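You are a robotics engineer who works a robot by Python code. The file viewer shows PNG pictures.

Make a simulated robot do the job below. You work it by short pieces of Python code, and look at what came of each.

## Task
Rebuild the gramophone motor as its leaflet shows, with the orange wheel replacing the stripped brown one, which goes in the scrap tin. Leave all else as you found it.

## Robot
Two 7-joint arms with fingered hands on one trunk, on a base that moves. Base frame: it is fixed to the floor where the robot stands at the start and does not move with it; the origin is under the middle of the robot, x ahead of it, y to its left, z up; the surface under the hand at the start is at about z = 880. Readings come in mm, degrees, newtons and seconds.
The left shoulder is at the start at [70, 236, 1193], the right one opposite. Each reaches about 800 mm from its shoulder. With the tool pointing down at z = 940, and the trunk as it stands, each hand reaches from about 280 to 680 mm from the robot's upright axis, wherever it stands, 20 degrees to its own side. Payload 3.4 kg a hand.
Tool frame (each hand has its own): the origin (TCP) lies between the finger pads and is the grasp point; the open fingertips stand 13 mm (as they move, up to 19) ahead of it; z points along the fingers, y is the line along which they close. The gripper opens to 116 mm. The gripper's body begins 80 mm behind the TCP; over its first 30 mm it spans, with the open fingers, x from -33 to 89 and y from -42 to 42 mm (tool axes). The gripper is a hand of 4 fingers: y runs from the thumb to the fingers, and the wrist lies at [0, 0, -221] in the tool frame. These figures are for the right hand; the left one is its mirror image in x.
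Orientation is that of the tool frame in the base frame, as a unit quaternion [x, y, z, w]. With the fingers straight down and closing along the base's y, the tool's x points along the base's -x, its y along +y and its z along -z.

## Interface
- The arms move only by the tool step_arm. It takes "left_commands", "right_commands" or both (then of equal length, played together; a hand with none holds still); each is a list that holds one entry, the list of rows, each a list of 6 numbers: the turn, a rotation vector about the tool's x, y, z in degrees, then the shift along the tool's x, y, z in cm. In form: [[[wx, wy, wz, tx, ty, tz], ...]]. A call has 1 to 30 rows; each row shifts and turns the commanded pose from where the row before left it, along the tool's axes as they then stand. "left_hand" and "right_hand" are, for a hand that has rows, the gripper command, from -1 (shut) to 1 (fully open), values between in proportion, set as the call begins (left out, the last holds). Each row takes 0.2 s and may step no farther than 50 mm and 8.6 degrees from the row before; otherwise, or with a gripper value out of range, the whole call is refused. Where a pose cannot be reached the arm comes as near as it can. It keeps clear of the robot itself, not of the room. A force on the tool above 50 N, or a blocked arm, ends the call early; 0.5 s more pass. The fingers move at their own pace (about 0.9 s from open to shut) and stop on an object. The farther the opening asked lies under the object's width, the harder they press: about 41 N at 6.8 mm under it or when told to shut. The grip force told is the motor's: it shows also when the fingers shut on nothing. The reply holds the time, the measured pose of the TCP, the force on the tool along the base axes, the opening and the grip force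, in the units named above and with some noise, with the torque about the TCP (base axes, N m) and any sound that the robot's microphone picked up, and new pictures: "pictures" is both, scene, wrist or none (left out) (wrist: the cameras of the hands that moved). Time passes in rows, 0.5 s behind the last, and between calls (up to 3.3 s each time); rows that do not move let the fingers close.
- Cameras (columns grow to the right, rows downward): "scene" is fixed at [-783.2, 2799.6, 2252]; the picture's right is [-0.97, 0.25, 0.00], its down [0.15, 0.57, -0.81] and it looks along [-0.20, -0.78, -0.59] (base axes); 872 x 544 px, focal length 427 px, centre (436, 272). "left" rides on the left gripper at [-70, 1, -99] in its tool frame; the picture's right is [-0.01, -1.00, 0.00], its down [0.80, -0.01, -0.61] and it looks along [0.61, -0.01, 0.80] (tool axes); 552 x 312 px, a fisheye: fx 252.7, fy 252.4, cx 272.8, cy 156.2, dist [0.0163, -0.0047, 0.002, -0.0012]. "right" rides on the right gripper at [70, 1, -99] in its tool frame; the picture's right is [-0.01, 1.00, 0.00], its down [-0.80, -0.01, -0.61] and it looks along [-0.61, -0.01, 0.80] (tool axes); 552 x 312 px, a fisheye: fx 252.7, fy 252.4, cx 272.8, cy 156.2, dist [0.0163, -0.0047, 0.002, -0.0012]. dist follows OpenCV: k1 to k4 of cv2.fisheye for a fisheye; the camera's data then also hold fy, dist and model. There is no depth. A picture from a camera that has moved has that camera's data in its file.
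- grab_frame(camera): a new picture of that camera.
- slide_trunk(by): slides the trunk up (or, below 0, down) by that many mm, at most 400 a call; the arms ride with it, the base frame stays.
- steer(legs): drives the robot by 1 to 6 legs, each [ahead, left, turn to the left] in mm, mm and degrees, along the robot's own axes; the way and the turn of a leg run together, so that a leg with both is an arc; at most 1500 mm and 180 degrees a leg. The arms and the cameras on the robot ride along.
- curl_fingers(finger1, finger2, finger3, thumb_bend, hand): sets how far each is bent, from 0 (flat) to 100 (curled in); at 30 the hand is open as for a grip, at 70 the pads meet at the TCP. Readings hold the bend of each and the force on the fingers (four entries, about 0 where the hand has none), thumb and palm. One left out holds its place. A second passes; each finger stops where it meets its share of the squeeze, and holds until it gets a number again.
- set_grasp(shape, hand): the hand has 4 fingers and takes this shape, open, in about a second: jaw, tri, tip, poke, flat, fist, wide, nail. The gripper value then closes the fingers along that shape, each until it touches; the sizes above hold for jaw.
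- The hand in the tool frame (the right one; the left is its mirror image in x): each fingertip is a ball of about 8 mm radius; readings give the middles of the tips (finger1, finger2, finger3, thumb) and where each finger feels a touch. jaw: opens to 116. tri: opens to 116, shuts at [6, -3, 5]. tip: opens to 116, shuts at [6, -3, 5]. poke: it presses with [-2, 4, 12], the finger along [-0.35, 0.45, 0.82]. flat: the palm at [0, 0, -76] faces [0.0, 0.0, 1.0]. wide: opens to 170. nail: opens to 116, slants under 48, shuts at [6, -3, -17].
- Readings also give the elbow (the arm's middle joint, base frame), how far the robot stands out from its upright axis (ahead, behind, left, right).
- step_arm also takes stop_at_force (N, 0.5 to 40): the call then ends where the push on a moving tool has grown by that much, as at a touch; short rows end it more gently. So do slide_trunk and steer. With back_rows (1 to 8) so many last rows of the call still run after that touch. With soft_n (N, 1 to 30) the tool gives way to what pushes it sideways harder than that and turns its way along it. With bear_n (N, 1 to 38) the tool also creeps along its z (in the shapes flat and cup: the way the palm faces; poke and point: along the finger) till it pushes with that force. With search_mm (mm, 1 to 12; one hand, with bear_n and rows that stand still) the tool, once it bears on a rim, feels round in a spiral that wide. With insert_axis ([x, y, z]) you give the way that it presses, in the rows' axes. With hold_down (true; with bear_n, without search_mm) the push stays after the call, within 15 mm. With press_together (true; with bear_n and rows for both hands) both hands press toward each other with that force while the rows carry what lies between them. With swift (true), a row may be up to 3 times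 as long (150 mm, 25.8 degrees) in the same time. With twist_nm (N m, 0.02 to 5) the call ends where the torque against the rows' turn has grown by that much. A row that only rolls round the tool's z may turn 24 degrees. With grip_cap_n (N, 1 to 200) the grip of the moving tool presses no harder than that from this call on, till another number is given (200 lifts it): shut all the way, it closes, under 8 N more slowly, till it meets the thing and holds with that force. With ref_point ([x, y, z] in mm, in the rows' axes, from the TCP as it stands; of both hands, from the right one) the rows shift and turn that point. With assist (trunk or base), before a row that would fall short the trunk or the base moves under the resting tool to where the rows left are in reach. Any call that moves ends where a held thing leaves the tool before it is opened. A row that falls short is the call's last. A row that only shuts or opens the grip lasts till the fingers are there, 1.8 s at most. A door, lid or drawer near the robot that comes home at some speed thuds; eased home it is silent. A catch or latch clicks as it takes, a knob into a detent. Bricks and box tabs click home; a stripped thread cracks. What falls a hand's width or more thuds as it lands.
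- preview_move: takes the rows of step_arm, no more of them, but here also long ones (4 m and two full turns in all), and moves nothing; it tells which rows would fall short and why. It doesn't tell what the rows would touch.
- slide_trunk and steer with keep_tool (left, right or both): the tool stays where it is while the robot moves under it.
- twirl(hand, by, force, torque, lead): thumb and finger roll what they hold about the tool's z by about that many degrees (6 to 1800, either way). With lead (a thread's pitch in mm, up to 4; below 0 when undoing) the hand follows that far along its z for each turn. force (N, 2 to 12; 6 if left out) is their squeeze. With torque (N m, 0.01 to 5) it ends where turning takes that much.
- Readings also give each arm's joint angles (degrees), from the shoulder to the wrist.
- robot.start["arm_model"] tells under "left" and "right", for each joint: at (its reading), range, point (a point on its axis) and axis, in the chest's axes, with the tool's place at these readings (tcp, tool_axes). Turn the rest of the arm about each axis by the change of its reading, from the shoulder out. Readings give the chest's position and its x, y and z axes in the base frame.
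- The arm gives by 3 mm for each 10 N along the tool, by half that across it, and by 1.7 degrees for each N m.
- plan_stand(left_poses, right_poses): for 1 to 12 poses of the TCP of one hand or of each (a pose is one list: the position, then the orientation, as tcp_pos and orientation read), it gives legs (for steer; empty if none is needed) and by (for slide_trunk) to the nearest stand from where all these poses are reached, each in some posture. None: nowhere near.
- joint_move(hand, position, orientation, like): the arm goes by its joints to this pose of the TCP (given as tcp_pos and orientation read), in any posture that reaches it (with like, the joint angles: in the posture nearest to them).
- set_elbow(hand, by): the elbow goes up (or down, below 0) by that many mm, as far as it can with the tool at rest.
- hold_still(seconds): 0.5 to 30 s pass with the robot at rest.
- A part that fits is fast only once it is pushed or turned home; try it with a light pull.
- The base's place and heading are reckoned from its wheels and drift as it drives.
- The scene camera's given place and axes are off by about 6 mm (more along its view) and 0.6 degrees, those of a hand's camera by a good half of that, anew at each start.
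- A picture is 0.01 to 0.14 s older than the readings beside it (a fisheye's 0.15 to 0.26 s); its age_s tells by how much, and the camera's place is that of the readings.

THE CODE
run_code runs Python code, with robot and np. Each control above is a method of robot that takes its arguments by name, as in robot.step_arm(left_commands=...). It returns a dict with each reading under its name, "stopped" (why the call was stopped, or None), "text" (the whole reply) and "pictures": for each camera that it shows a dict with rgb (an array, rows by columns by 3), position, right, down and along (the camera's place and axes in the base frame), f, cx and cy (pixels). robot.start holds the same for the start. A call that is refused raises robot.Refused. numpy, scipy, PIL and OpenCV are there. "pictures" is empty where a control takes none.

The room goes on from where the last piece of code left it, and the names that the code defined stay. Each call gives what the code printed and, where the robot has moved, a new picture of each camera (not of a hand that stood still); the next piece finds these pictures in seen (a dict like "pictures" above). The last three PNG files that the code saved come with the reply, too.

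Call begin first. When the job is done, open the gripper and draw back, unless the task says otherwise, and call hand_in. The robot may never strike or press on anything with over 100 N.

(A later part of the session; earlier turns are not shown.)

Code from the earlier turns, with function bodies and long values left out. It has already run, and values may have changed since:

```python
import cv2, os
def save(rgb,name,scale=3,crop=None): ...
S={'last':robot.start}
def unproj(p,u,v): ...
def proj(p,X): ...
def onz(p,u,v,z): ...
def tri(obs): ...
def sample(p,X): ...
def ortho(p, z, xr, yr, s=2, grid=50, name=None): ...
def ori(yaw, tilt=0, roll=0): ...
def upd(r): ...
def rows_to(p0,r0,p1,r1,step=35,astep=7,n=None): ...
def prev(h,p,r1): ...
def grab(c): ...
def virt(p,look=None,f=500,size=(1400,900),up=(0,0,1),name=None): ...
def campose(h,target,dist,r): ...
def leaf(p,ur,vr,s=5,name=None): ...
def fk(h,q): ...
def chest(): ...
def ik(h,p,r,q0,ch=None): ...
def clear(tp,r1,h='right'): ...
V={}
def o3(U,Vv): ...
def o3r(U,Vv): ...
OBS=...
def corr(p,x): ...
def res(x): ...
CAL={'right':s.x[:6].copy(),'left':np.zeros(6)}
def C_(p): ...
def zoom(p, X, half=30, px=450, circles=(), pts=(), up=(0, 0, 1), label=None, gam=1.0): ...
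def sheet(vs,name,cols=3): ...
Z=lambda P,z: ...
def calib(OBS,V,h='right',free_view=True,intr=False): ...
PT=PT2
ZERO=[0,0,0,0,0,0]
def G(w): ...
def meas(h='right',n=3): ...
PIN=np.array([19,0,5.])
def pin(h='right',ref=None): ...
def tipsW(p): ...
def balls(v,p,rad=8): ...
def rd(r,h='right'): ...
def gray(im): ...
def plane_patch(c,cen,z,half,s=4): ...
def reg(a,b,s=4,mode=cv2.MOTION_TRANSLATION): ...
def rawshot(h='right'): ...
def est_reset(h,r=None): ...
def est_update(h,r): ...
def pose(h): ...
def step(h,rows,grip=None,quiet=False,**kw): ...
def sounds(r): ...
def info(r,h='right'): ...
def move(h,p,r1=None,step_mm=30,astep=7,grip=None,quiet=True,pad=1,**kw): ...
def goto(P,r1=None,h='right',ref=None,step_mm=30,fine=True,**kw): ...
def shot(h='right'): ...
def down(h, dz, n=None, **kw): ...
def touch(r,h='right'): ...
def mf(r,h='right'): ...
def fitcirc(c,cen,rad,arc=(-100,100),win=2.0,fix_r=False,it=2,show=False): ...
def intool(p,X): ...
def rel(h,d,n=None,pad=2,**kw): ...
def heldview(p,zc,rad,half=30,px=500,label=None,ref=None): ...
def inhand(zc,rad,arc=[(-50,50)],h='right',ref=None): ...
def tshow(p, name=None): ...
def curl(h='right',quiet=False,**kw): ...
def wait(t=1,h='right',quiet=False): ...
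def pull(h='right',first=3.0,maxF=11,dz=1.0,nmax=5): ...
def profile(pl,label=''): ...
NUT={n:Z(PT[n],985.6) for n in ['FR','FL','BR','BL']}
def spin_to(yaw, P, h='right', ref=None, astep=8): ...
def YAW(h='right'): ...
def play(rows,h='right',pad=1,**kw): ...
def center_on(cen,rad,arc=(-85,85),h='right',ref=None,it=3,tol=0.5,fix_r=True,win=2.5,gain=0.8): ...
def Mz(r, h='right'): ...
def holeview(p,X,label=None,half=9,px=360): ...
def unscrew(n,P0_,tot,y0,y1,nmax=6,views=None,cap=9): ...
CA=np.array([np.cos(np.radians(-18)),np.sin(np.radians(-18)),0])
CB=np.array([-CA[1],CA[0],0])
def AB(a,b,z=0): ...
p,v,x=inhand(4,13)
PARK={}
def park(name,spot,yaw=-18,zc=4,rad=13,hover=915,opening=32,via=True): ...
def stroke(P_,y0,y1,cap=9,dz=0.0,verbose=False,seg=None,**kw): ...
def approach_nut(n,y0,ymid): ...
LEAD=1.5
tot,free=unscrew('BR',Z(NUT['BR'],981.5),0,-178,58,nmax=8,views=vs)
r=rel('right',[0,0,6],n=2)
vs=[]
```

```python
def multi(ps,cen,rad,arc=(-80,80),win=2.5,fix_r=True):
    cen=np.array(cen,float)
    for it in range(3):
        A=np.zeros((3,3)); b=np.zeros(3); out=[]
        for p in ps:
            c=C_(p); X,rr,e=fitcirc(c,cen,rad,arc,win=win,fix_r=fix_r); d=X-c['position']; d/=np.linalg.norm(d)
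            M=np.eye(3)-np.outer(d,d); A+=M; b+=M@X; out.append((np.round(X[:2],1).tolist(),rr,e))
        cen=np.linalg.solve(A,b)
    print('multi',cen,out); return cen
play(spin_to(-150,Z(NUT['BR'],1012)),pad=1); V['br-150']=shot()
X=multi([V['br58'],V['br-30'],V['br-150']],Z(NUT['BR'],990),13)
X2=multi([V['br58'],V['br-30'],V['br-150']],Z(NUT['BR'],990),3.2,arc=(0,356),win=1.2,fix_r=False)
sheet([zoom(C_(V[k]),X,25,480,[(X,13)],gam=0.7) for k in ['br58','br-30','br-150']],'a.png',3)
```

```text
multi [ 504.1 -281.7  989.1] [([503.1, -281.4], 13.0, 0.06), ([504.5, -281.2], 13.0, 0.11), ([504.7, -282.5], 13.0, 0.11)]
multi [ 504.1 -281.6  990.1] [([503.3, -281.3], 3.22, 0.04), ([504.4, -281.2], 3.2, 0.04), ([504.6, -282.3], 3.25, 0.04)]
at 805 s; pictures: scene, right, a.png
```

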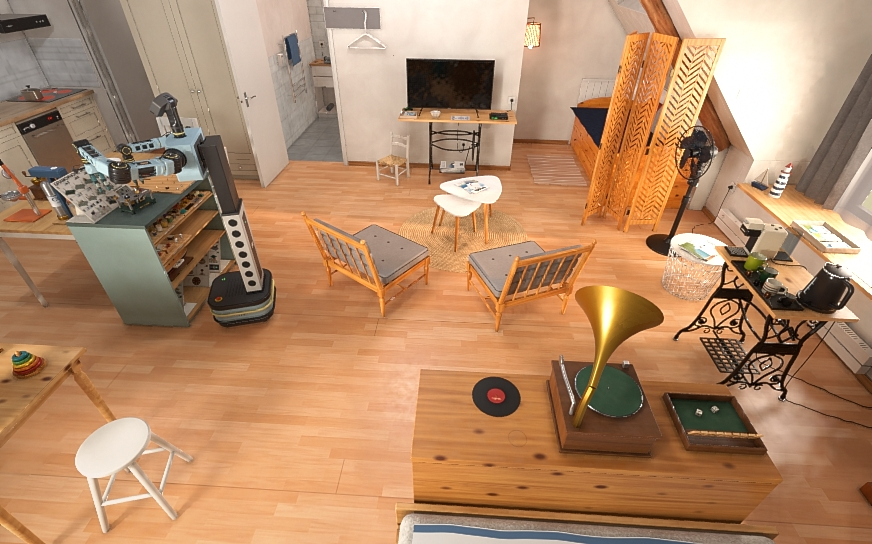

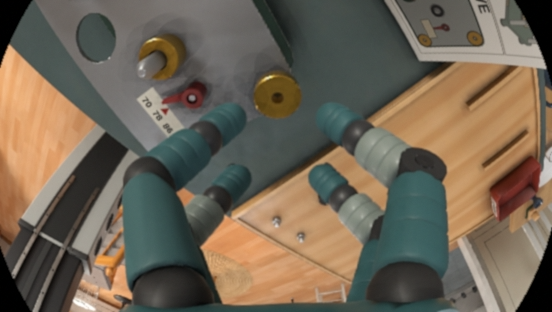

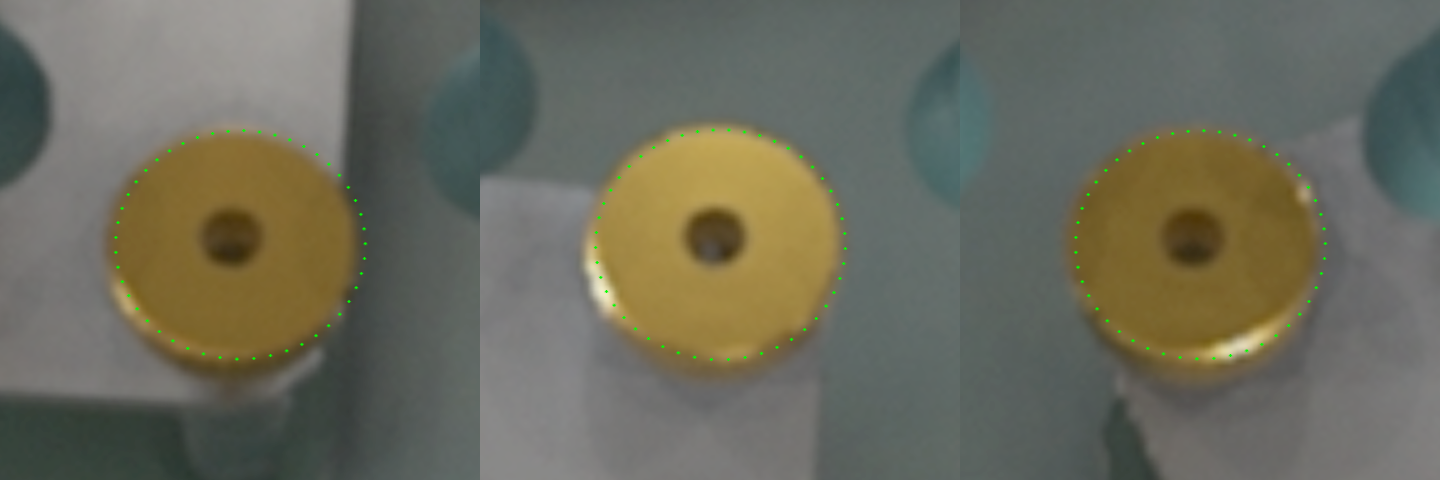

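```python
OB2={n:dict(o) for n,o in OBS.items() if n!='tc'}
def autoobs(name,keys,cen,rad,arc,win=1.3,fix_r=False):
    for k in keys:
        c=C_(V[k]); u=proj(c,np.array(cen,float))
        if not(15<u[0]<537 and 15<u[1]<297): continue
        X,rr,e=fitcirc(c,cen,rad,arc,win=win,fix_r=fix_r)
        ok=e<0.12 and abs(rr-rad)<0.5
        print(name,k,X,rr,e,ok)
        if ok: OB2.setdefault(name,{})[k]=tuple(proj(c,X))
autoobs('brh',['br58','br-30','br-150'],X2,3.2,(0,356))
OB2['winF']={}; OB2['winB']={}
autoobs('winF',[0,1,2,3,9,10,11,'ptr1'],Z(PT['winF'],972),16.9,(90,270),win=2.2)
autoobs('winB',[0,1,2,'br-30','br-150','ptr0'],Z(PT['winB'],972),14.8,(90,270),win=2.2)
OB2['ptr']={}
autoobs('ptr',[0,1,9,10,11,'ptr0','ptr1','br-30','br-150'],Z(PT['ptr'],983.5),3.3,(0,356),win=1.5)
cal2,PT3=calib(OB2,V) if False else (None,None)
```

```text
brh br58 [ 503.3 -281.3  990.1] 3.21 0.04 True
brh br-30 [ 504.4 -281.2  990.1] 3.2 0.04 True
brh br-150 [ 504.6 -282.3  990.1] 3.25 0.04 True
winF 0 [ 484.3 -159.8  972. ] 16.8 0.06 True
winF 1 [ 484.9 -159.   972. ] 16.77 0.04 True
winF 2 [ 484.2 -160.3  972. ] 16.66 0.05 True
winF 3 [ 486.7 -161.9  972. ] 17.09 0.04 True
winF 9 [ 483.1 -158.5  972. ] 16.88 0.06 True
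winF 10 [ 484.7 -159.4  972. ] 17.06 0.06 True
winF 11 [ 483.9 -158.8  972. ] 16.95 0.09 True
winF ptr1 [ 484.1 -158.8  972. ] 16.88 0.03 True
winB 0 [ 541.8 -201.5  972. ] 15.06 0.06 True
winB 1 [ 542.  -200.5  972. ] 14.69 0.05 True
winB 2 [ 541.7 -201.8  972. ] 14.89 0.09 True
winB br-30 [ 541.9 -200.   972. ] 15.08 0.05 True
winB ptr0 [ 541.3 -201.4  972. ] 14.7 0.09 True
ptr 0 [ 479.1 -239.3  983.5] 2.1 0.07 False
ptr 1 [ 479.4 -238.3  983.5] 2.19 0.09 False
ptr 9 [ 478.4 -238.8  983.5] 2.68 0.17 False
ptr 10 [ 479.4 -239.2  983.5] 2.11 0.08 False
ptr 11 [ 478.7 -238.7  983.5] 2.08 0.06 False
ptr ptr0 [ 478.8 -239.3  983.5] 2.04 0.03 False
ptr ptr1 [ 479.  -238.5  983.5] 2.02 0.07 False
ptr br-150 [ 478.4 -239.4  983.5] 2.0 0.07 False
at 805 s; pictures: none, as the robot has not moved
```

```python
Vs={str(k):v for k,v in V.items()}; OBs={n:{str(k):uv for k,uv in o.items()} for n,o in OB2.items() if len(o)>1}
cal2,PT3=calib(OBs,Vs)
for n in PT3: print(n,PT3[n])
old=CAL['right'].copy(); CAL['right']=cal2
X2b=multi([V['br58'],V['br-30'],V['br-150']],Z(NUT['BR'],990),3.2,arc=(0,356),win=1.2,fix_r=False)
```

```text
rms 0.29118071246936594 [-3.98, -3.42, -2.83, 0.06, 0.27, -0.05]
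sd [0.31, 0.65, 0.95, 0.12, 0.09, 0.09]
  big BL 8 [0.2 1.3]
  big s1 3 [-0.1 -1. ]
0 [0.16, -0.02, -0.03, -0.02, -0.14, -0.11]
1 [-0.18, -0.39, -0.53, 0.17, -0.01, -0.08]
10 [-0.12, -0.25, -0.1, 0.06, -0.02, -0.03]
11 [-0.15, 0.18, 0.15, -0.05, -0.04, -0.01]
2 [-0.26, 0.01, -0.17, -0.05, -0.02, 0.08]
3 [0.37, -0.57, 0.01, 0.11, 0.11, 0.23]
5 [0.49, 0.22, 0.29, -0.03, 0.03, 0.07]
6 [0.06, -0.38, -0.2, 0.14, 0.04, 0.03]
7 [0.07, 0.05, 0.21, 0.03, 0.07, -0.08]
8 [0.12, 0.5, -0.18, -0.14, 0.19, -0.02]
9 [-0.09, 0.51, 0.29, -0.16, -0.04, 0.02]
br-150 [-0.14, 0.13, 0.03, -0.03, -0.03, -0.01]
br-30 [-0.15, -0.05, 0.13, 0.0, -0.06, -0.01]
br58 [-0.27, -0.03, 0.0, 0.01, -0.06, -0.01]
ptr0 [0.16, 0.09, -0.02, -0.03, 0.05, -0.0]
ptr1 [-0.03, -0.07, 0.0, 0.02, -0.01, -0.01]
FR [ 423.3 -229.6  985.2]
FL [512.4 -89.6 985.5]
BR [ 504.  -281.2  985.4]
BL [ 593.3 -141.2  985.2]
pawl [ 554.8 -162.6  984. ]
winF [ 483.9 -160.1  972.6]
winB [ 541.  -201.5  972.5]
lab1 [ 468.2 -210.7  972.7]
lab2 [ 455.2 -202.2  972.5]
orange [ 329.4 -597.   945.9]
s1 [ 308.6 -396.8  898. ]
s2 [ 292.1 -449.2  898. ]
lc [ 577.7 -407.5  887.1]
lnut1 [ 594.1 -386.5  904.2]
lnut2 [ 647.9 -309.5  948.4]
lnut3 [ 623.5 -301.7  902.6]
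brh [ 504.  -281.9  990.4]
multi [ 504.1 -281.7  990.4] [([503.7, -281.5], 3.19, 0.05), ([504.2, -281.6], 3.17, 0.04), ([504.4, -282.0], 3.23, 0.05)]
at 805 s; pictures: none, as the robot has not moved
```

```python
NUT['BR']=Z(X2b,985.3)
goto(Z(X2b,997),ori(-150),step_mm=8); r=down('right',11.3,n=6,stop_at_force=2,quiet=True)
p,X=center_on(X2b,3.2,arc=(0,356),win=1.4,tol=0.45)
r=step('right',[ZERO]*5,grip=-1,grip_cap_n=5,quiet=True)
p,v,x=inhand(3.8,13); vs=[v]
for k in range(3):
    r=rel('right',[0,0,1.5],n=1); print(mf(r))
    if mf(r)[2]<-2: break
p,v,x=inhand(3.8,13); vs.append(v); sheet(vs,'a.png',2)
```

```text
seen at [ 504.6 -282.   990.4] r 3.2 fit 0.05 off [0.74, 0.41, 0.0] pinch z 985.0
  seen at [ 504.8 -281.8  990.4] r 3.2 fit 0.04 off [0.59, 0.38, 0.0] pinch z 985.2
  seen at [ 504.1 -282.2  990.4] r 3.2 fit 0.05 off [-0.98, -0.51, 0.0] pinch z 985.9
  in hand [18.   0.3  1.2] 0.06 touch [[18.2, 12.3, 5.8], [19.4, -12.6, 5.2]] F [0.35, 0.16, -0.25] ff [4.6, 0.1, 0.0, 0.0, 4.8, 0.0]
[-0.7  0.  -1.4]
[-0.1  0.  -1.4]
[ 0.1  0.6 -0.2]
  in hand [18.1  0.3  1.2] 0.05 touch [[17.3, 12.7, 5.2], [18.9, -13.0, 4.7]] F [-0.32, 0.09, -0.73] ff [4.7, 0.1, 0.0, 0.0, 4.7, 0.1]
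at 815 s; pictures: scene, right, a.png
```

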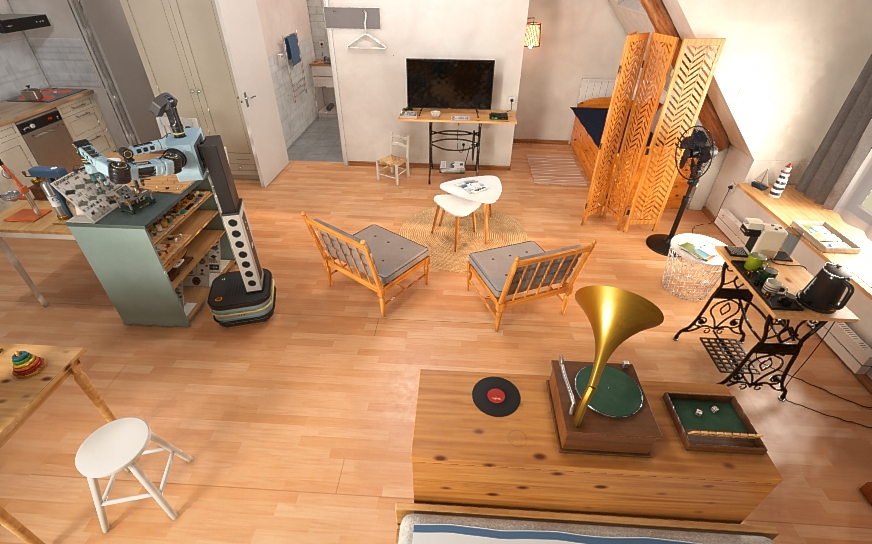

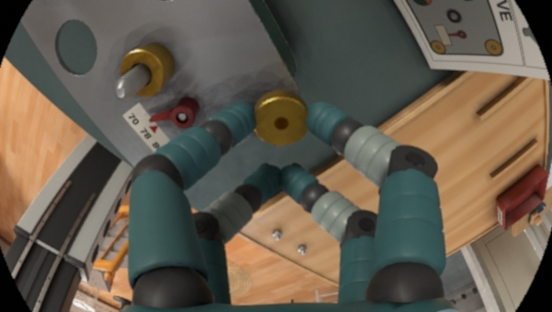

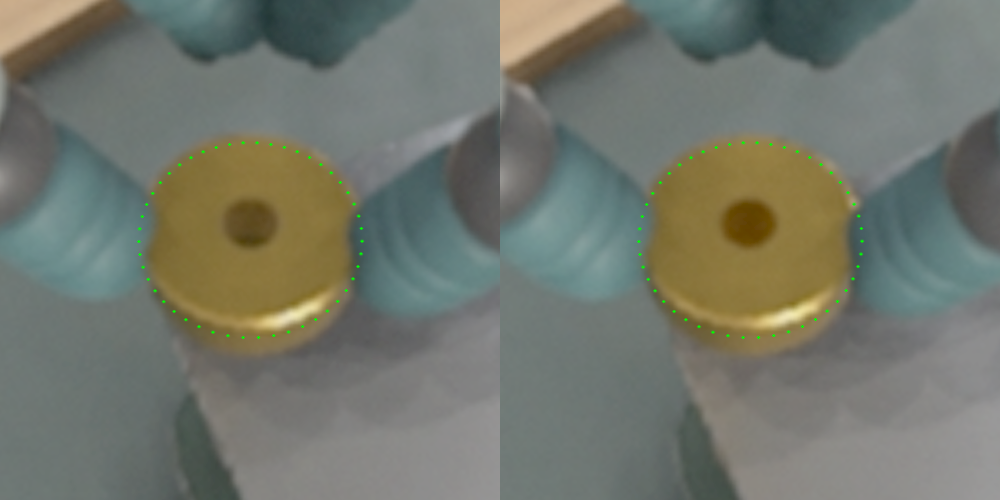

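```python
step('right',[ZERO],grip_cap_n=4,quiet=True)
for k in range(2):
    r=rel('right',[0,0,4],n=2); print(mf(r))
rel('right',[0,0,28],n=3,pad=0)
vs=park('n2',AB(415,-490),zc=3); sheet(vs,'a.png',2)
```

```text
[ 0.   0.1 -0.3]
[ 0.5 -0.4 -0.6]
  in hand [17.9  0.4  2. ] 0.04 touch [[17.7, 12.8, 4.5], [18.8, -11.8, 4.5]] F [0.34, -0.02, -0.39] ff [4.3, 0.0, 0.0, 0.0, 4.3, 0.1]
r t 832.3 pos [262.0, -599.6, 905.0] yaw -18.1 F [0.3, 0.3, 0.4] M [0.05, 0.01, 0.03] w 13.2 gf 3.8 ff [4.5, 0.1, 0.0, 0.0, 4.7, 0.1] stop stopped in row 14 (right hand): the force on the tool changed by as much as was asked; the commanded pose now lies on the row's line, as far along as the tool got
   ! stopped in row 14 (right hand): the force on the tool changed by as much as was asked; the commanded pose now lies on the row's line, as far along as the tool got
touch at [ 243.9 -593.7  900. ]
n2 parked [ 246.3 -593.6  903. ] 12.57 0.04
at 836 s; pictures: scene, right, a.png
```

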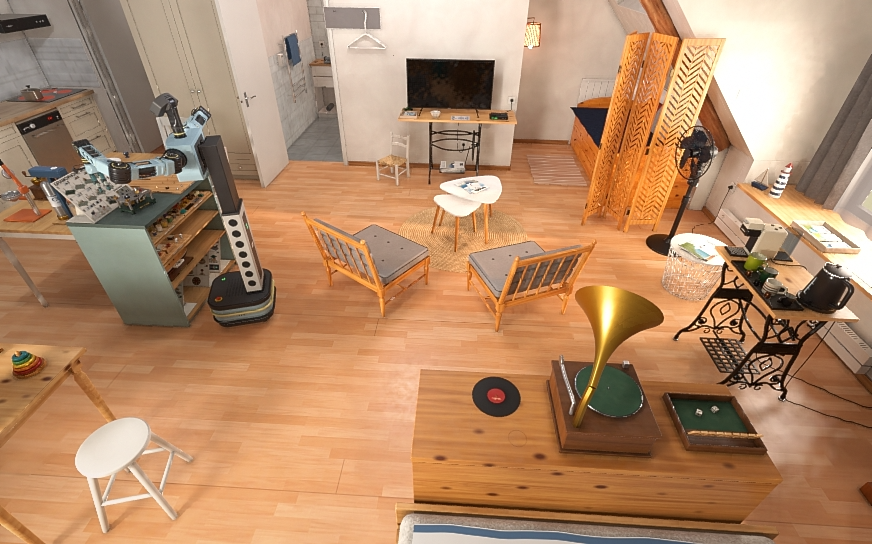

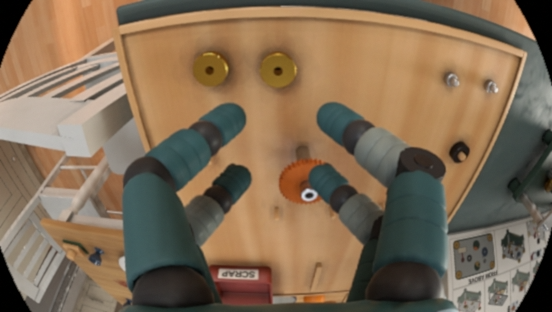

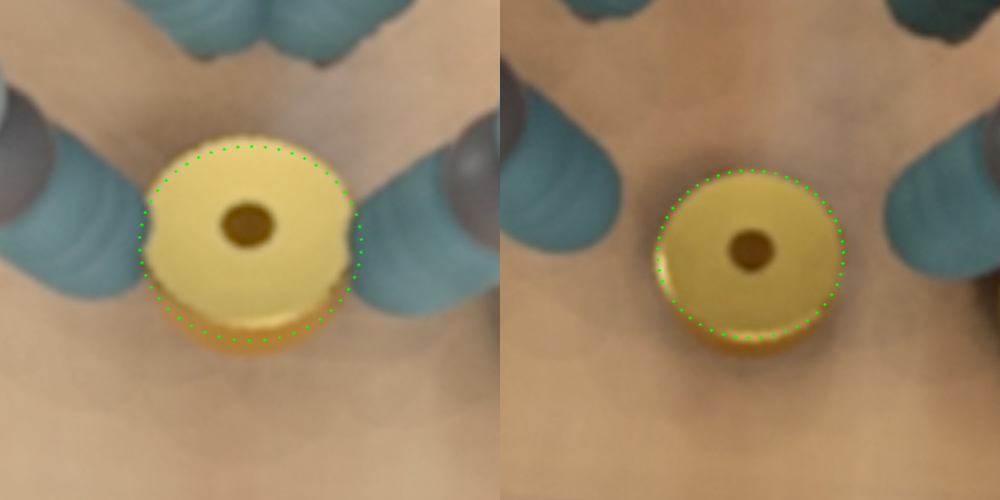

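```python
def touchdown(z_from,zmin,dz=0.7,h='right',thr=0.9,ref=None):
    # short steps until something bears
    for k in range(int((z_from-zmin)/dz)+1):
        r=rel(h,[0,0,-dz],n=1); F=mf(r,h)
        if F[2]>thr or max(r[h+'_finger forces'])>0.6:
            r2=wait(0.5,h,quiet=True); F=(F+mf(r2,h))/2
            if F[2]>thr*0.8 or max(r2[h+'_finger forces'])>0.6:
                print('  touch at',pin(h,ref),F,r2[h+'_finger forces'],r2.get(h+'_touch')); return True
    print('  no touch down to',pin(h,ref)); return False
step('right',[ZERO]*2,grip=G(15),quiet=True)
goto([400,-370,1035],ori(-40),fine=False,pad=0)
PTR=np.array([479.0,-239.1,983.3])
play(spin_to(-95,Z(PTR,1030)),pad=0); goto(Z(PTR,1000),ori(-95),step_mm=10)
p,X=center_on(PTR,6.6,arc=(-70,70),win=1.8,tol=0.7)
r=down('right',15.5,n=7,stop_at_force=2,quiet=True)
p,X=center_on(PTR,6.6,arc=(-60,60),win=1.8)
touchdown(pin()[2],979.5)
p=shot(); X,rr,e=fitcirc(C_(p),PTR,6.6,(-60,60),win=1.8,fix_r=True); print(intool(p,X))
v=zoom(C_(p),Z(PTR,984),45,900,[(X,6.6)],gam=0.7); sheet([v],'a.png',1)
```

```text
seen at [ 479.2 -239.9  983.3] r 6.6 fit 0.06 off [1.18, -1.02, 0.0] pinch z 1000.1
  seen at [ 479.3 -240.1  983.3] r 6.6 fit 0.08 off [0.32, -0.35, 0.0] pinch z 1000.2
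  seen at [ 479.  -240.   983.3] r 6.6 fit 0.14 off [-0.22, -0.77, 0.0] pinch z 984.4
  seen at [ 477.8 -237.6  983.3] r 6.6 fit 0.18 off [-1.6, 2.7, 0.0] pinch z 984.1
  seen at [ 478.9 -239.6  983.3] r 6.6 fit 0.05 off [0.8, -1.64, 0.0] pinch z 984.3
  touch at [ 478.3 -237.8  980.4] [ 0.2 -0.4  2. ] [0.1, 0.0, 0.0, 0.0, 0.0, 0.0] None
[17.3  1.4  2.4]
at 856 s; pictures: scene, right, a.png
```

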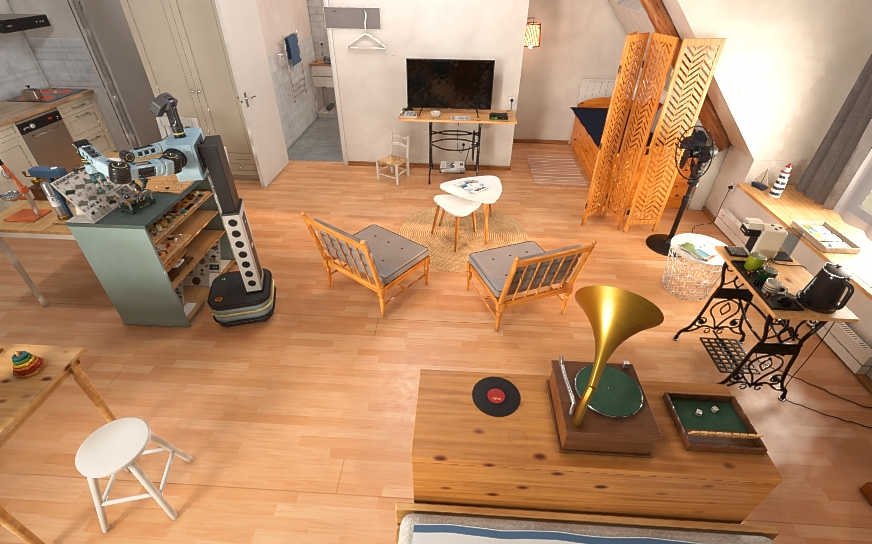

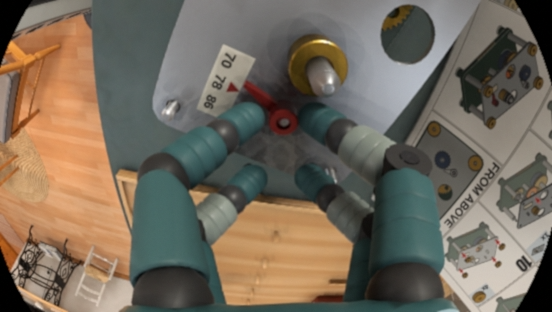

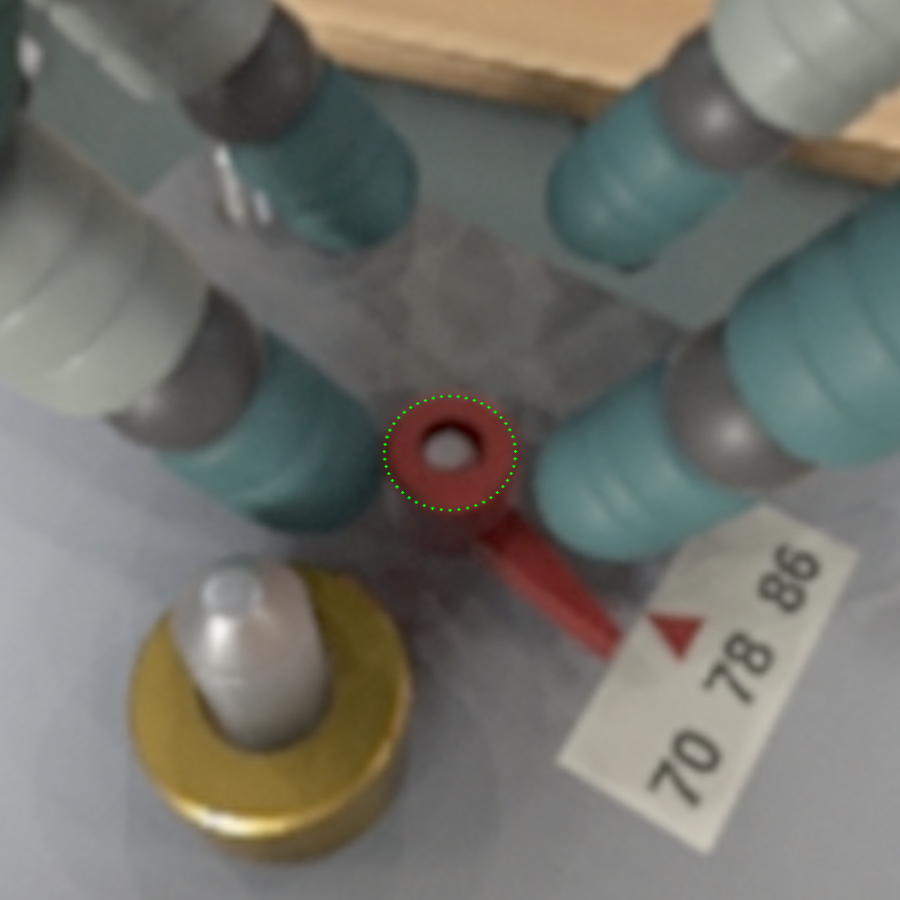

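```python
def chroma(p,kind):
    q=dict(p); a=p['rgb'].astype(np.float32); s=a.sum(-1)+30
    g={'red':(a[...,0]-a[...,1])/s,'blue':(a[...,2]-a[...,0])/s,'gold':(a[...,0]-a[...,2])/s}[kind]*300
    q['rgb']=np.repeat(g[...,None],3,-1); return q
def center_on(cen,rad,arc=(-85,85),h='right',ref=None,it=3,tol=0.5,fix_r=True,win=2.5,gain=0.8,kind=None):
    ref=(PIN*[1 if h=='right' else -1,1,1]) if ref is None else np.array(ref,float)
    for k in range(it):
        p=shot(h); c=C_(p); X,rr,e=fitcirc(chroma(c,kind) if kind else c,cen,rad,arc,win=win,fix_r=fix_r); d=X-(p['tcp']+p['rot'].apply(ref)); d[2]=0
        print('  seen at',X,'r',rr,'fit',e,'off',np.round(d,2).tolist(),'pinch z %.1f'%(p['tcp']+p['rot'].apply(ref))[2])
        assert np.linalg.norm(d)<4
        if np.linalg.norm(d)<tol or k==it-1: break
        rel(h,d*(gain if k==0 else 0.5),n=1,pad=1)
    return p,X
def inhand(zc,rad,arc=[(-50,50)],h='right',ref=None,kind=None,win=3):
    p=shot(h); ref=PIN if ref is None else np.array(ref,float); P_=p['tcp']+p['rot'].apply(ref); c=C_(p)
    X,rr,e=fitcirc(chroma(c,kind) if kind else c,P_+[0,0,zc],rad,arc,fix_r=True,win=win); L=S['last']
    print('  in hand',intool(p,X),e,'touch',[t for t in L.get(h+'_touch',[]) if t],'F',L[h+'_mean force'],'ff',L[h+'_finger forces'])
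    return p,heldview(p,zc,rad,ref=ref),intool(p,X)
rel('right',[0,0,2.5],n=1)
p,X=center_on(PTR,6.6,arc=(-80,80),win=2,kind='red',it=4)
touchdown(pin()[2],979.5,dz=0.6)
p,v,x=inhand(2.9,6.6,[(-70,70)],kind='red',win=2); vs=[v]
if np.linalg.norm(x[:2]-[19,0])<1.0:
    rel('right',[0,0,0.5],n=1)
    r=step('right',[ZERO]*5,grip=-1,grip_cap_n=6); print(r['right_fingertips'])
    p,v,x=inhand(2.9,6.6,[(-45,45)],kind='red',win=2); vs.append(v)
sheet(vs,'a.png',2)
```

```text
seen at [ 478.8 -240.2  983.3] r 6.6 fit 0.09 off [0.81, -1.98, 0.0] pinch z 983.0
  seen at [ 479.1 -239.9  983.3] r 6.6 fit 0.1 off [-0.13, -0.72, 0.0] pinch z 983.0
  seen at [ 478.2 -239.4  983.3] r 6.6 fit 0.06 off [-0.04, -0.05, 0.0] pinch z 982.6
  touch at [ 478.9 -240.1  980.7] [ 0.3 -0.3  1.6] [0.0, 0.1, 0.0, 0.0, 0.0, 0.1] None
  in hand [19.8 -0.6  2.1] 0.08 touch [[17.0, 11.3, 5.0], [19.2, -13.0, 5.4]] F [0.29, -0.26, 1.81] ff [0.1, 0.1, 0.0, 0.1, 0.1, 0.1]
at 865 s; pictures: scene, a.png
```

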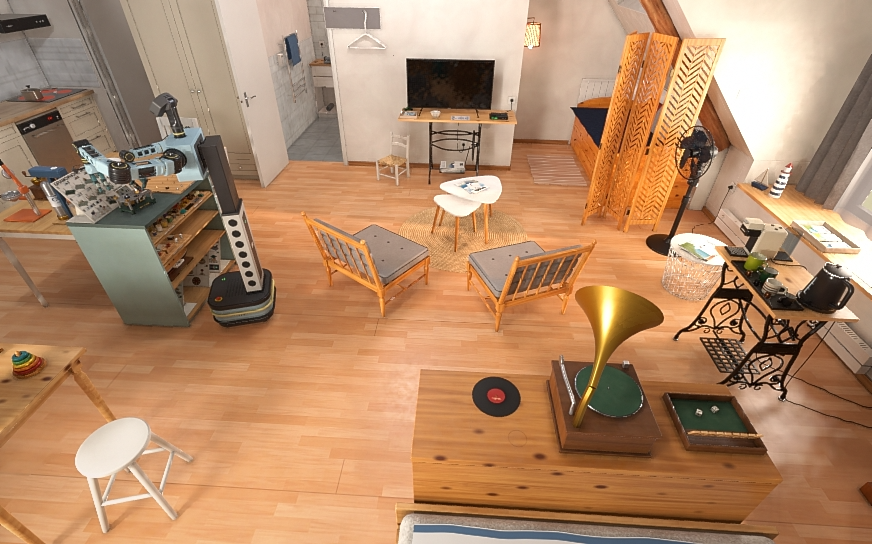

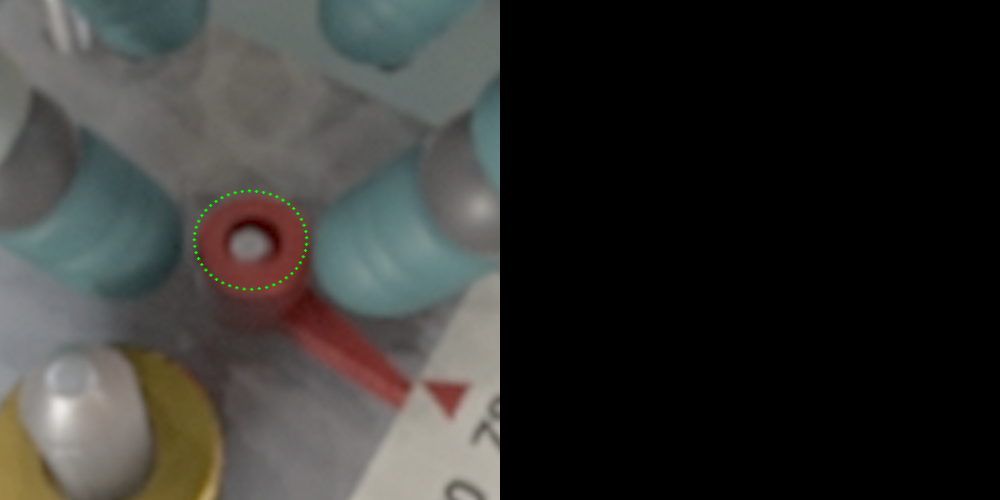

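```python
def upd(r):
    if 'right_tcp_pos' in r or 'left_tcp_pos' in r:
        d={k:v for k,v in S['last'].items() if not k.endswith(('_touch','_mean force'))}; d.update(r); S['last']=d
    return r
rel('right',pose('right')[1].apply([0.4,-0.2,-0.7]),n=1)
r=step('right',[ZERO]*5,grip=-1,grip_cap_n=6); print(r['right_fingertips'])
p,v,x=inhand(2.7,6.6,[(-45,45)],kind='red',win=2); vs=[v]
for k in range(3):
    r=rel('right',[0,0,1.3],n=1); print(mf(r),r['right_finger forces'],r.get('right_touch'))
    if mf(r)[2]<-2.5 or r['stopped']: break
p,v,x=inhand(2.7,6.6,[(-45,45)],kind='red',win=2); vs.append(v)
sheet(vs,'a.png',2)
```

```text
r t 867.2 pos [475.5, -259.9, 993.1] yaw -94.9 F [-0.53, -3.09, 6.91] M [0.18, 0.04, 0.0] w 2.0 gf 5.9 ff [4.2, 0.1, 0.0, 0.1, 3.5, 0.0] stop None
[[18.4, 6.2, 3.3], [-18.2, 3.9, 3.3], [-19.2, -5.9, 3.9], [17.6, -5.0, 2.8]]
  in hand [19.  -2.   2.3] 0.34 touch [] F [-0.95, -3.56, 17.31] ff [0.1, 0.1, 0.0, 0.0, 0.0, 0.0]
[-0.6 -2.1 14.3] [2.0, 0.0, 0.0, 0.0, 2.0, 0.0] [[20.6, 5.9, 11.4], None, None, [20.9, -5.6, 11.8]]
[-0.5 -2.1 12.7] [0.0, 0.1, 0.1, 0.1, 0.0, 0.0] None
[-0.3 -2.1 10.6] [0.0, 0.0, 0.0, 0.0, 0.0, 0.0] None
  in hand [19.1 -0.   2.3] 0.35 touch [] F [0.54, -1.65, 9.39] ff [0.0, 0.0, 0.1, 0.0, 0.0, 0.1]
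at 871 s; pictures: scene, right, a.png
```

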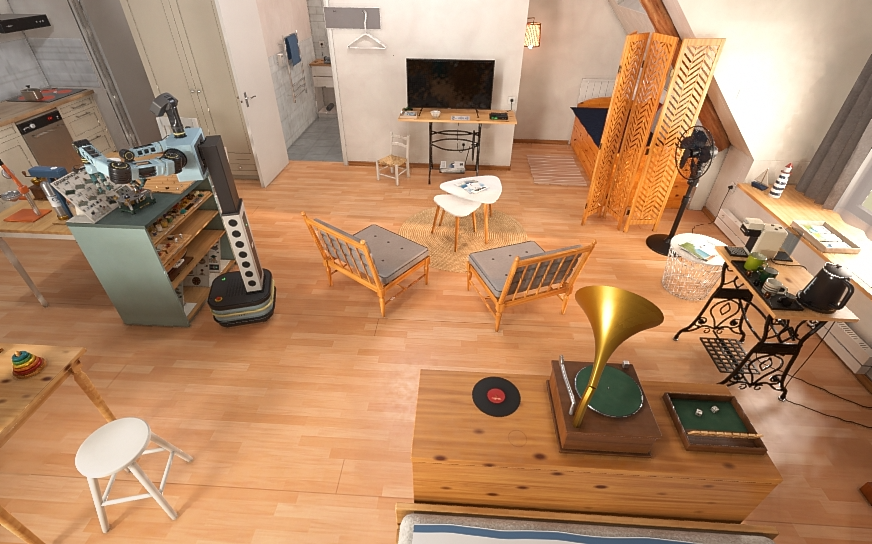

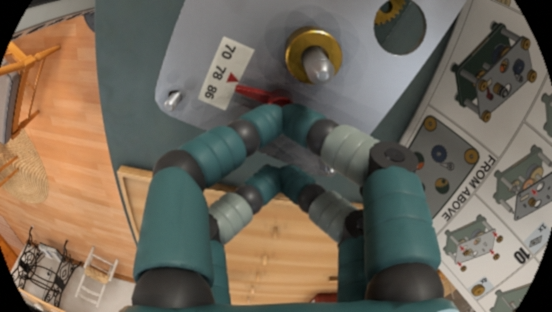

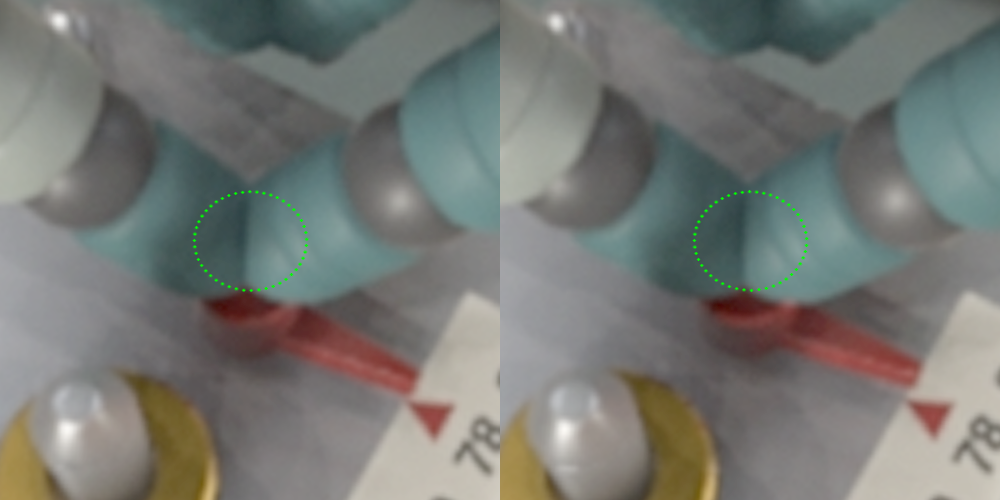

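```python
rel('right',[0,0,10],n=3)
r=step('right',[ZERO]*3,grip=G(0.5),quiet=True); print(r['right_fingertips'])
for k in range(2): rel('right',[0,0,2],n=1); rel('right',[0,0,-2],n=1)
def probe(P,z0,zmin,r1,ref=None,dz=0.6):
    goto(Z(P,z0+2),r1,ref=ref,step_mm=8); rel('right',[0,0,-2],n=1); log=[]
    for k in range(int((z0-zmin)/dz)+1):
        r=rel('right',[0,0,-dz],n=1); F=mf(r); log.append((round(pin(ref=ref)[2],1),round(F[2],1)))
        if F[2]>2.5: break
    print(log[-6:],r.get('right_touch'),r['right_finger forces'],r['right_fingertips'])
    rel('right',[0,0,z0-pin(ref=ref)[2]+2],n=2)
u=ori(-95).apply([0,1,0])
probe(PTR,994,985,ori(-95))
probe(PTR+u*7.5,995,986,ori(-95))
goto(Z(PTR+[-15,-15,0],997),ori(-95))
probe(PTR+[-15,-17,0],985,978,ori(-95))
rel('right',[0,0,15],n=2)
```

```text
r t 872.9 pos [476.8, -259.2, 999.1] yaw -94.9 F [-0.33, -0.1, 0.51] M [0.01, 0.0, -0.02] w 0.2 gf 4.1 ff [0.1, 0.0, 0.1, 0.0, 0.0, 0.0] stop stopped in row 5 (right hand): the held thing left the tool; the commanded pose is now the measured one
   ! stopped in row 5 (right hand): the held thing left the tool; the commanded pose is now the measured one
[[19.0, 4.2, 3.6], [-19.2, 4.2, 3.8], [-19.3, -5.3, 3.5], [18.2, -4.8, 3.2]]
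[(np.float64(993.4), np.float64(-0.2)), (np.float64(992.7), np.float64(0.2)), (np.float64(992.2), np.float64(0.2)), (np.float64(991.6), np.float64(0.3)), (np.float64(991.2), np.float64(2.1)), (np.float64(990.6), np.float64(4.0))] None [0.0, 0.0, 0.1, 0.0, 0.1, 0.0] [[19.6, 4.5, 2.5], [-18.9, 4.1, 3.6], [-19.3, -5.3, 3.5], [18.1, -4.2, 3.4]]
[(np.float64(993.4), np.float64(0.1)), (np.float64(992.8), np.float64(-0.3)), (np.float64(992.3), np.float64(0.4)), (np.float64(991.8), np.float64(0.2)), (np.float64(991.3), np.float64(1.6)), (np.float64(990.7), np.float64(3.8))] None [0.1, 0.1, 0.0, 0.0, 0.0, 0.0] [[18.9, 4.0, 3.6], [-18.9, 4.1, 3.6], [-19.3, -5.3, 3.5], [18.4, -4.7, 4.2]]
[(np.float64(981.8), np.float64(-0.3)), (np.float64(981.4), np.float64(-0.3)), (np.float64(980.8), np.float64(0.3)), (np.float64(980.3), np.float64(0.9)), (np.float64(979.7), np.float64(2.3)), (np.float64(979.1), np.float64(4.8))] None [0.0, 0.1, 0.1, 0.0, 0.0, 0.0] [[18.5, 5.2, 3.5], [-18.9, 4.1, 3.6], [-19.3, -5.3, 3.5], [18.4, -4.7, 4.2]]
at 905 s; pictures: scene, right
```

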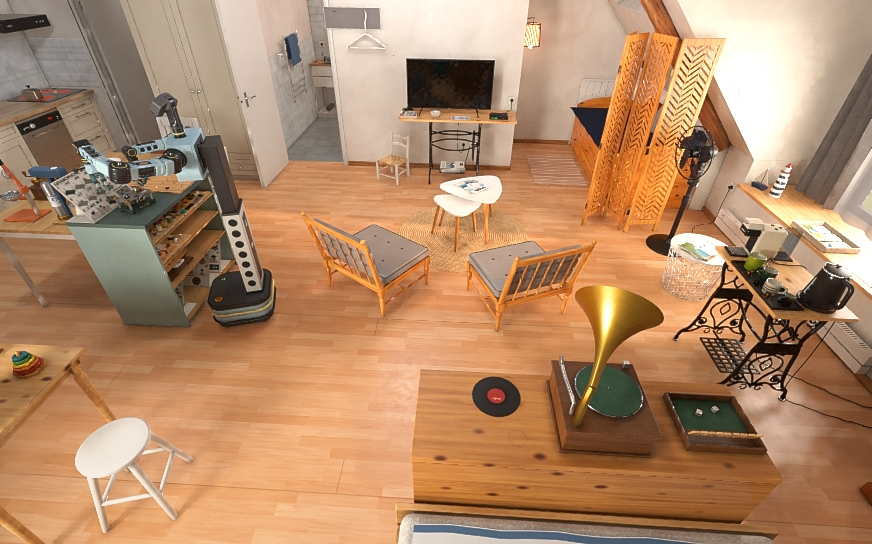

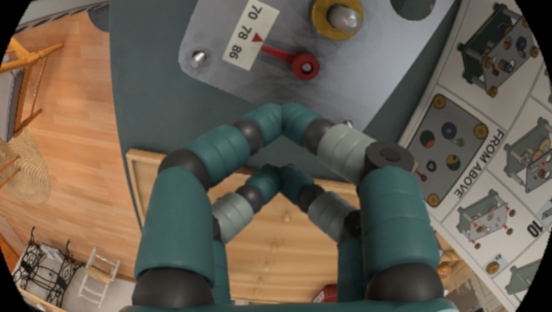

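```python
def unscrew(n,P0_,tot,y0,y1,nmax=14,cap=8):
    for k in range(nmax):
        rise=min(5.0,LEAD*tot/360); P_=P0_+[0,0,max(0,rise-0.8)]; dz=min(5.5,LEAD*(tot+y1-y0)/360)-rise
        r=stroke(P_,y0,y1,cap=cap,dz=dz); tot+=y1-y0; F0=mf(r)
        print(n,'turned',tot,'F',F0,'max %.1f'%r['Fmax'],'ff',r['right_finger forces'][0],r['right_finger forces'][4],r['right_touch'][0],r['right_touch'][3])
        if tot>=1380:
            r=rel('right',[0,0,2.6],n=1,pad=2); F1=mf(r); print('   pull',F1)
            if F1[2]>-2.0:
                r=rel('right',[0,0,1.5],n=1,pad=2); F1=mf(r); print('   more',F1)
                if F1[2]>-2.0: return tot,True
        step('right',[ZERO]*2,grip=G(31),quiet=True)
        goto(P_+[0,0,dz],ori(y1),fine=False)
    return tot,False
def approach_nut(n,y0,yaws):
    ps=[]
    for y in yaws:
        play(spin_to(y,Z(NUT[n],1022)),pad=1); ps.append(shot()); print(y,S['last']['right_joint angles'])
    X=multi(ps,Z(NUT[n],985.3),3.2,arc=(0,356),win=1.6,fix_r=False)
    assert np.linalg.norm(X[:2]-NUT[n][:2])<2.5
    NUT[n]=Z(X,985.3)
    play(spin_to(y0,Z(NUT[n],1015)),pad=0)
    goto(Z(NUT[n],996),ori(y0),step_mm=8)
    r=down('right',14.3,n=7,stop_at_force=2,quiet=True)
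    if r['stopped']: raise RuntimeError('blocked')
    return center_on(NUT[n],3.2,arc=(0,356),win=1.6,it=1)
step('right',[ZERO]*2,grip=G(31),quiet=True)
rel('right',[0,0,30],n=2,pad=0)
NUT['FL']=Z(PT3['FL'],985.3); NUT['BL']=Z(PT3['BL'],985.3)
p,X=approach_nut('FL',-2,[-100,110,0])
v=zoom(C_(p),NUT['FL'],60,800,[(NUT['FL'],13)],gam=0.7); sheet([v],'a.png',1)
```

```text
-100 [61.8, 25.9, -63.3, 87.2, 63.5, -101.0, 62.5]
110 [74.7, 23.4, -81.4, 84.4, 75.4, -91.2, -140.2]
0 [70.1, 22.1, -73.2, 78.0, 70.2, -94.7, -37.9]
multi [513.9 -90.5 985.5] [([514.1, -90.4], 2.42, 0.16), ([513.3, -90.5], 3.33, 0.05), ([514.6, -90.5], 2.78, 0.13)]
  seen at [514.  -89.8 985.3] r 3.2 fit 0.08 off [1.18, 0.38, 0.0] pinch z 981.1
at 925 s; pictures: scene, right, a.png
```

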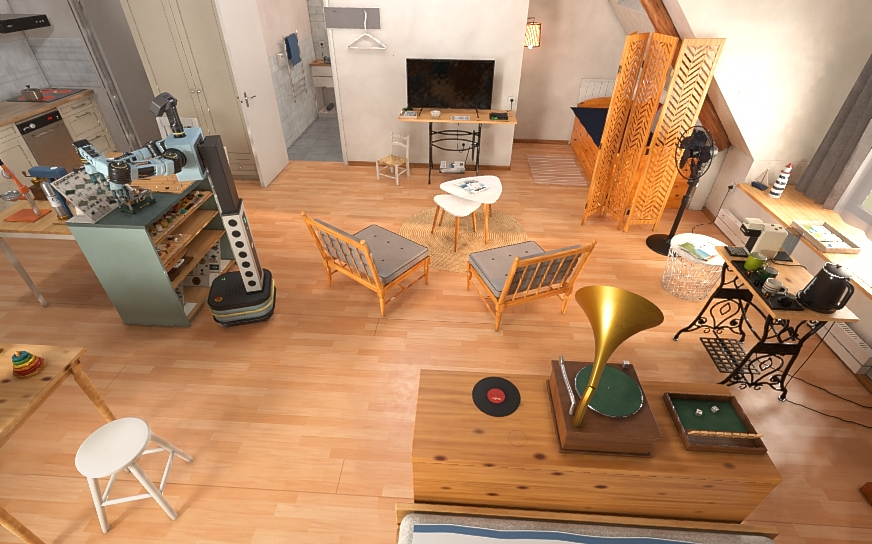

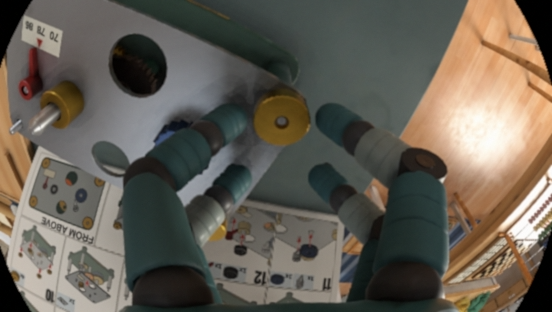

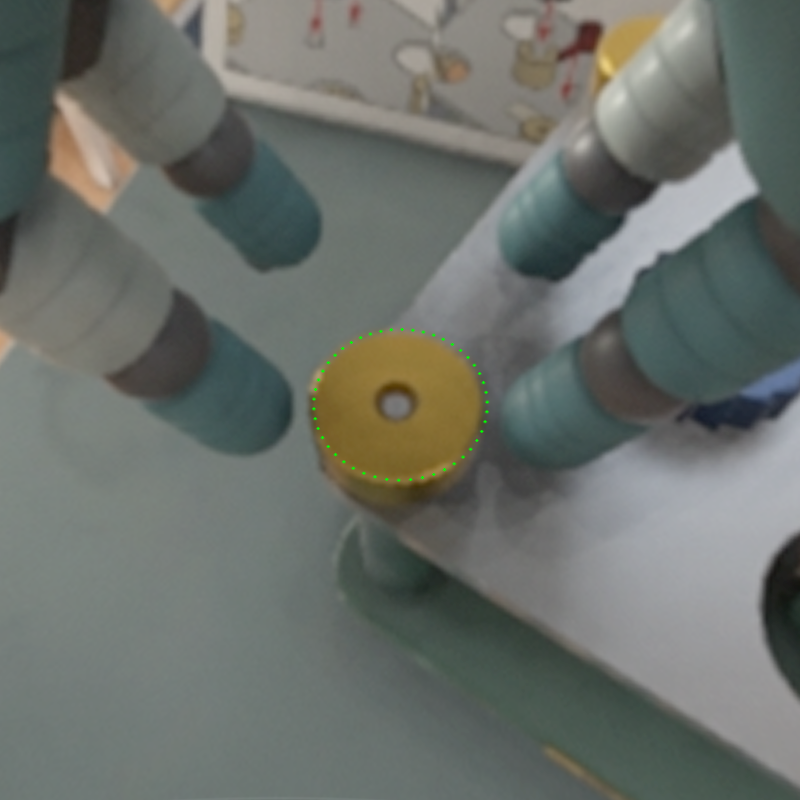

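```python
print(fitcirc(C_(p),Z(NUT['FL'],984.3),13,(-70,70),fix_r=True))
NUT['FL']=np.array([513.6,-90.1,985.3])
tot,free=unscrew('FL',Z(NUT['FL'],981.8),0,-2,120,nmax=14)
print(tot,free)
if free: sheet([inhand(3.3,13)[1]],'a.png',1)
```

```text
(array([514.1, -90. , 984.3]), 13.0, 0.09)
FL turned 122 F [-1.1 -0.6  0.1] max 1.3 ff 7.3 6.1 [18.1, 13.0, 3.8] [19.0, -12.8, 3.6]
FL turned 244 F [-1.9  0.1  0.6] max 2.0 ff 7.5 6.1 [17.5, 11.6, 3.5] [19.4, -13.3, 3.3]
FL turned 366 F [ 0.2  2.5 -0.4] max 2.5 ff 6.7 7.7 [18.3, 13.7, 2.9] [17.8, -10.5, 3.8]
FL turned 488 F [-0.5  3.8  0.2] max 3.9 ff 6.9 7.8 [18.6, 12.9, 4.3] [18.8, -11.7, 4.0]
FL turned 610 F [-0.8  4.1  0.6] max 4.3 ff 6.4 6.7 [19.1, 12.8, 3.5] [18.1, -11.2, 3.5]
FL turned 732 F [ 0.4  4.2 -0.2] max 4.2 ff 6.7 9.7 [18.8, 13.9, 4.8] [18.5, -11.3, 5.1]
FL turned 854 F [ 0.7  4.4 -0.2] max 4.4 ff 6.6 9.1 [19.4, 14.7, 4.1] [16.9, -11.2, 5.1]
FL turned 976 F [1.8 4.8 0.4] max 5.1 ff 5.5 8.9 [18.9, 13.7, 4.3] [18.5, -11.2, 4.2]
FL turned 1098 F [0.3 3.3 0.3] max 3.3 ff 6.1 8.2 [19.1, 12.8, 3.9] [18.2, -11.9, 3.8]
FL turned 1220 F [ 1.3  3.6 -0.1] max 3.8 ff 6.6 9.6 [18.5, 13.0, 4.6] [17.9, -11.9, 5.6]
FL turned 1342 F [ 0.7  2.7 -0.1] max 2.9 ff 6.3 7.9 [19.1, 13.2, 3.5] [17.8, -12.1, 4.3]
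FL turned 1464 F [-0.6  2.4  0.2] max 2.5 ff 6.7 7.2 [18.7, 13.4, 3.9] [17.8, -12.2, 4.1]
   pull [-0.7  3.1 -2.8]
FL turned 1586 F [ 0.7  2.7 -0.2] max 2.8 ff 7.3 9.5 [19.2, 12.7, 5.0] [18.4, -12.7, 5.1]
   pull [ 1.1  2.7 -0.8]
   more [ 1.   1.2 -0.4]
1586 True
  in hand [18.6  0.6  1.7] 0.17 touch [[19.0, 13.2, 5.9], [18.1, -12.1, 4.8]] F [0.65, 0.98, -0.61] ff [7.9, 0.0, 0.0, 0.1, 8.7, 0.0]
at 1090 s; pictures: scene, right, a.png
```

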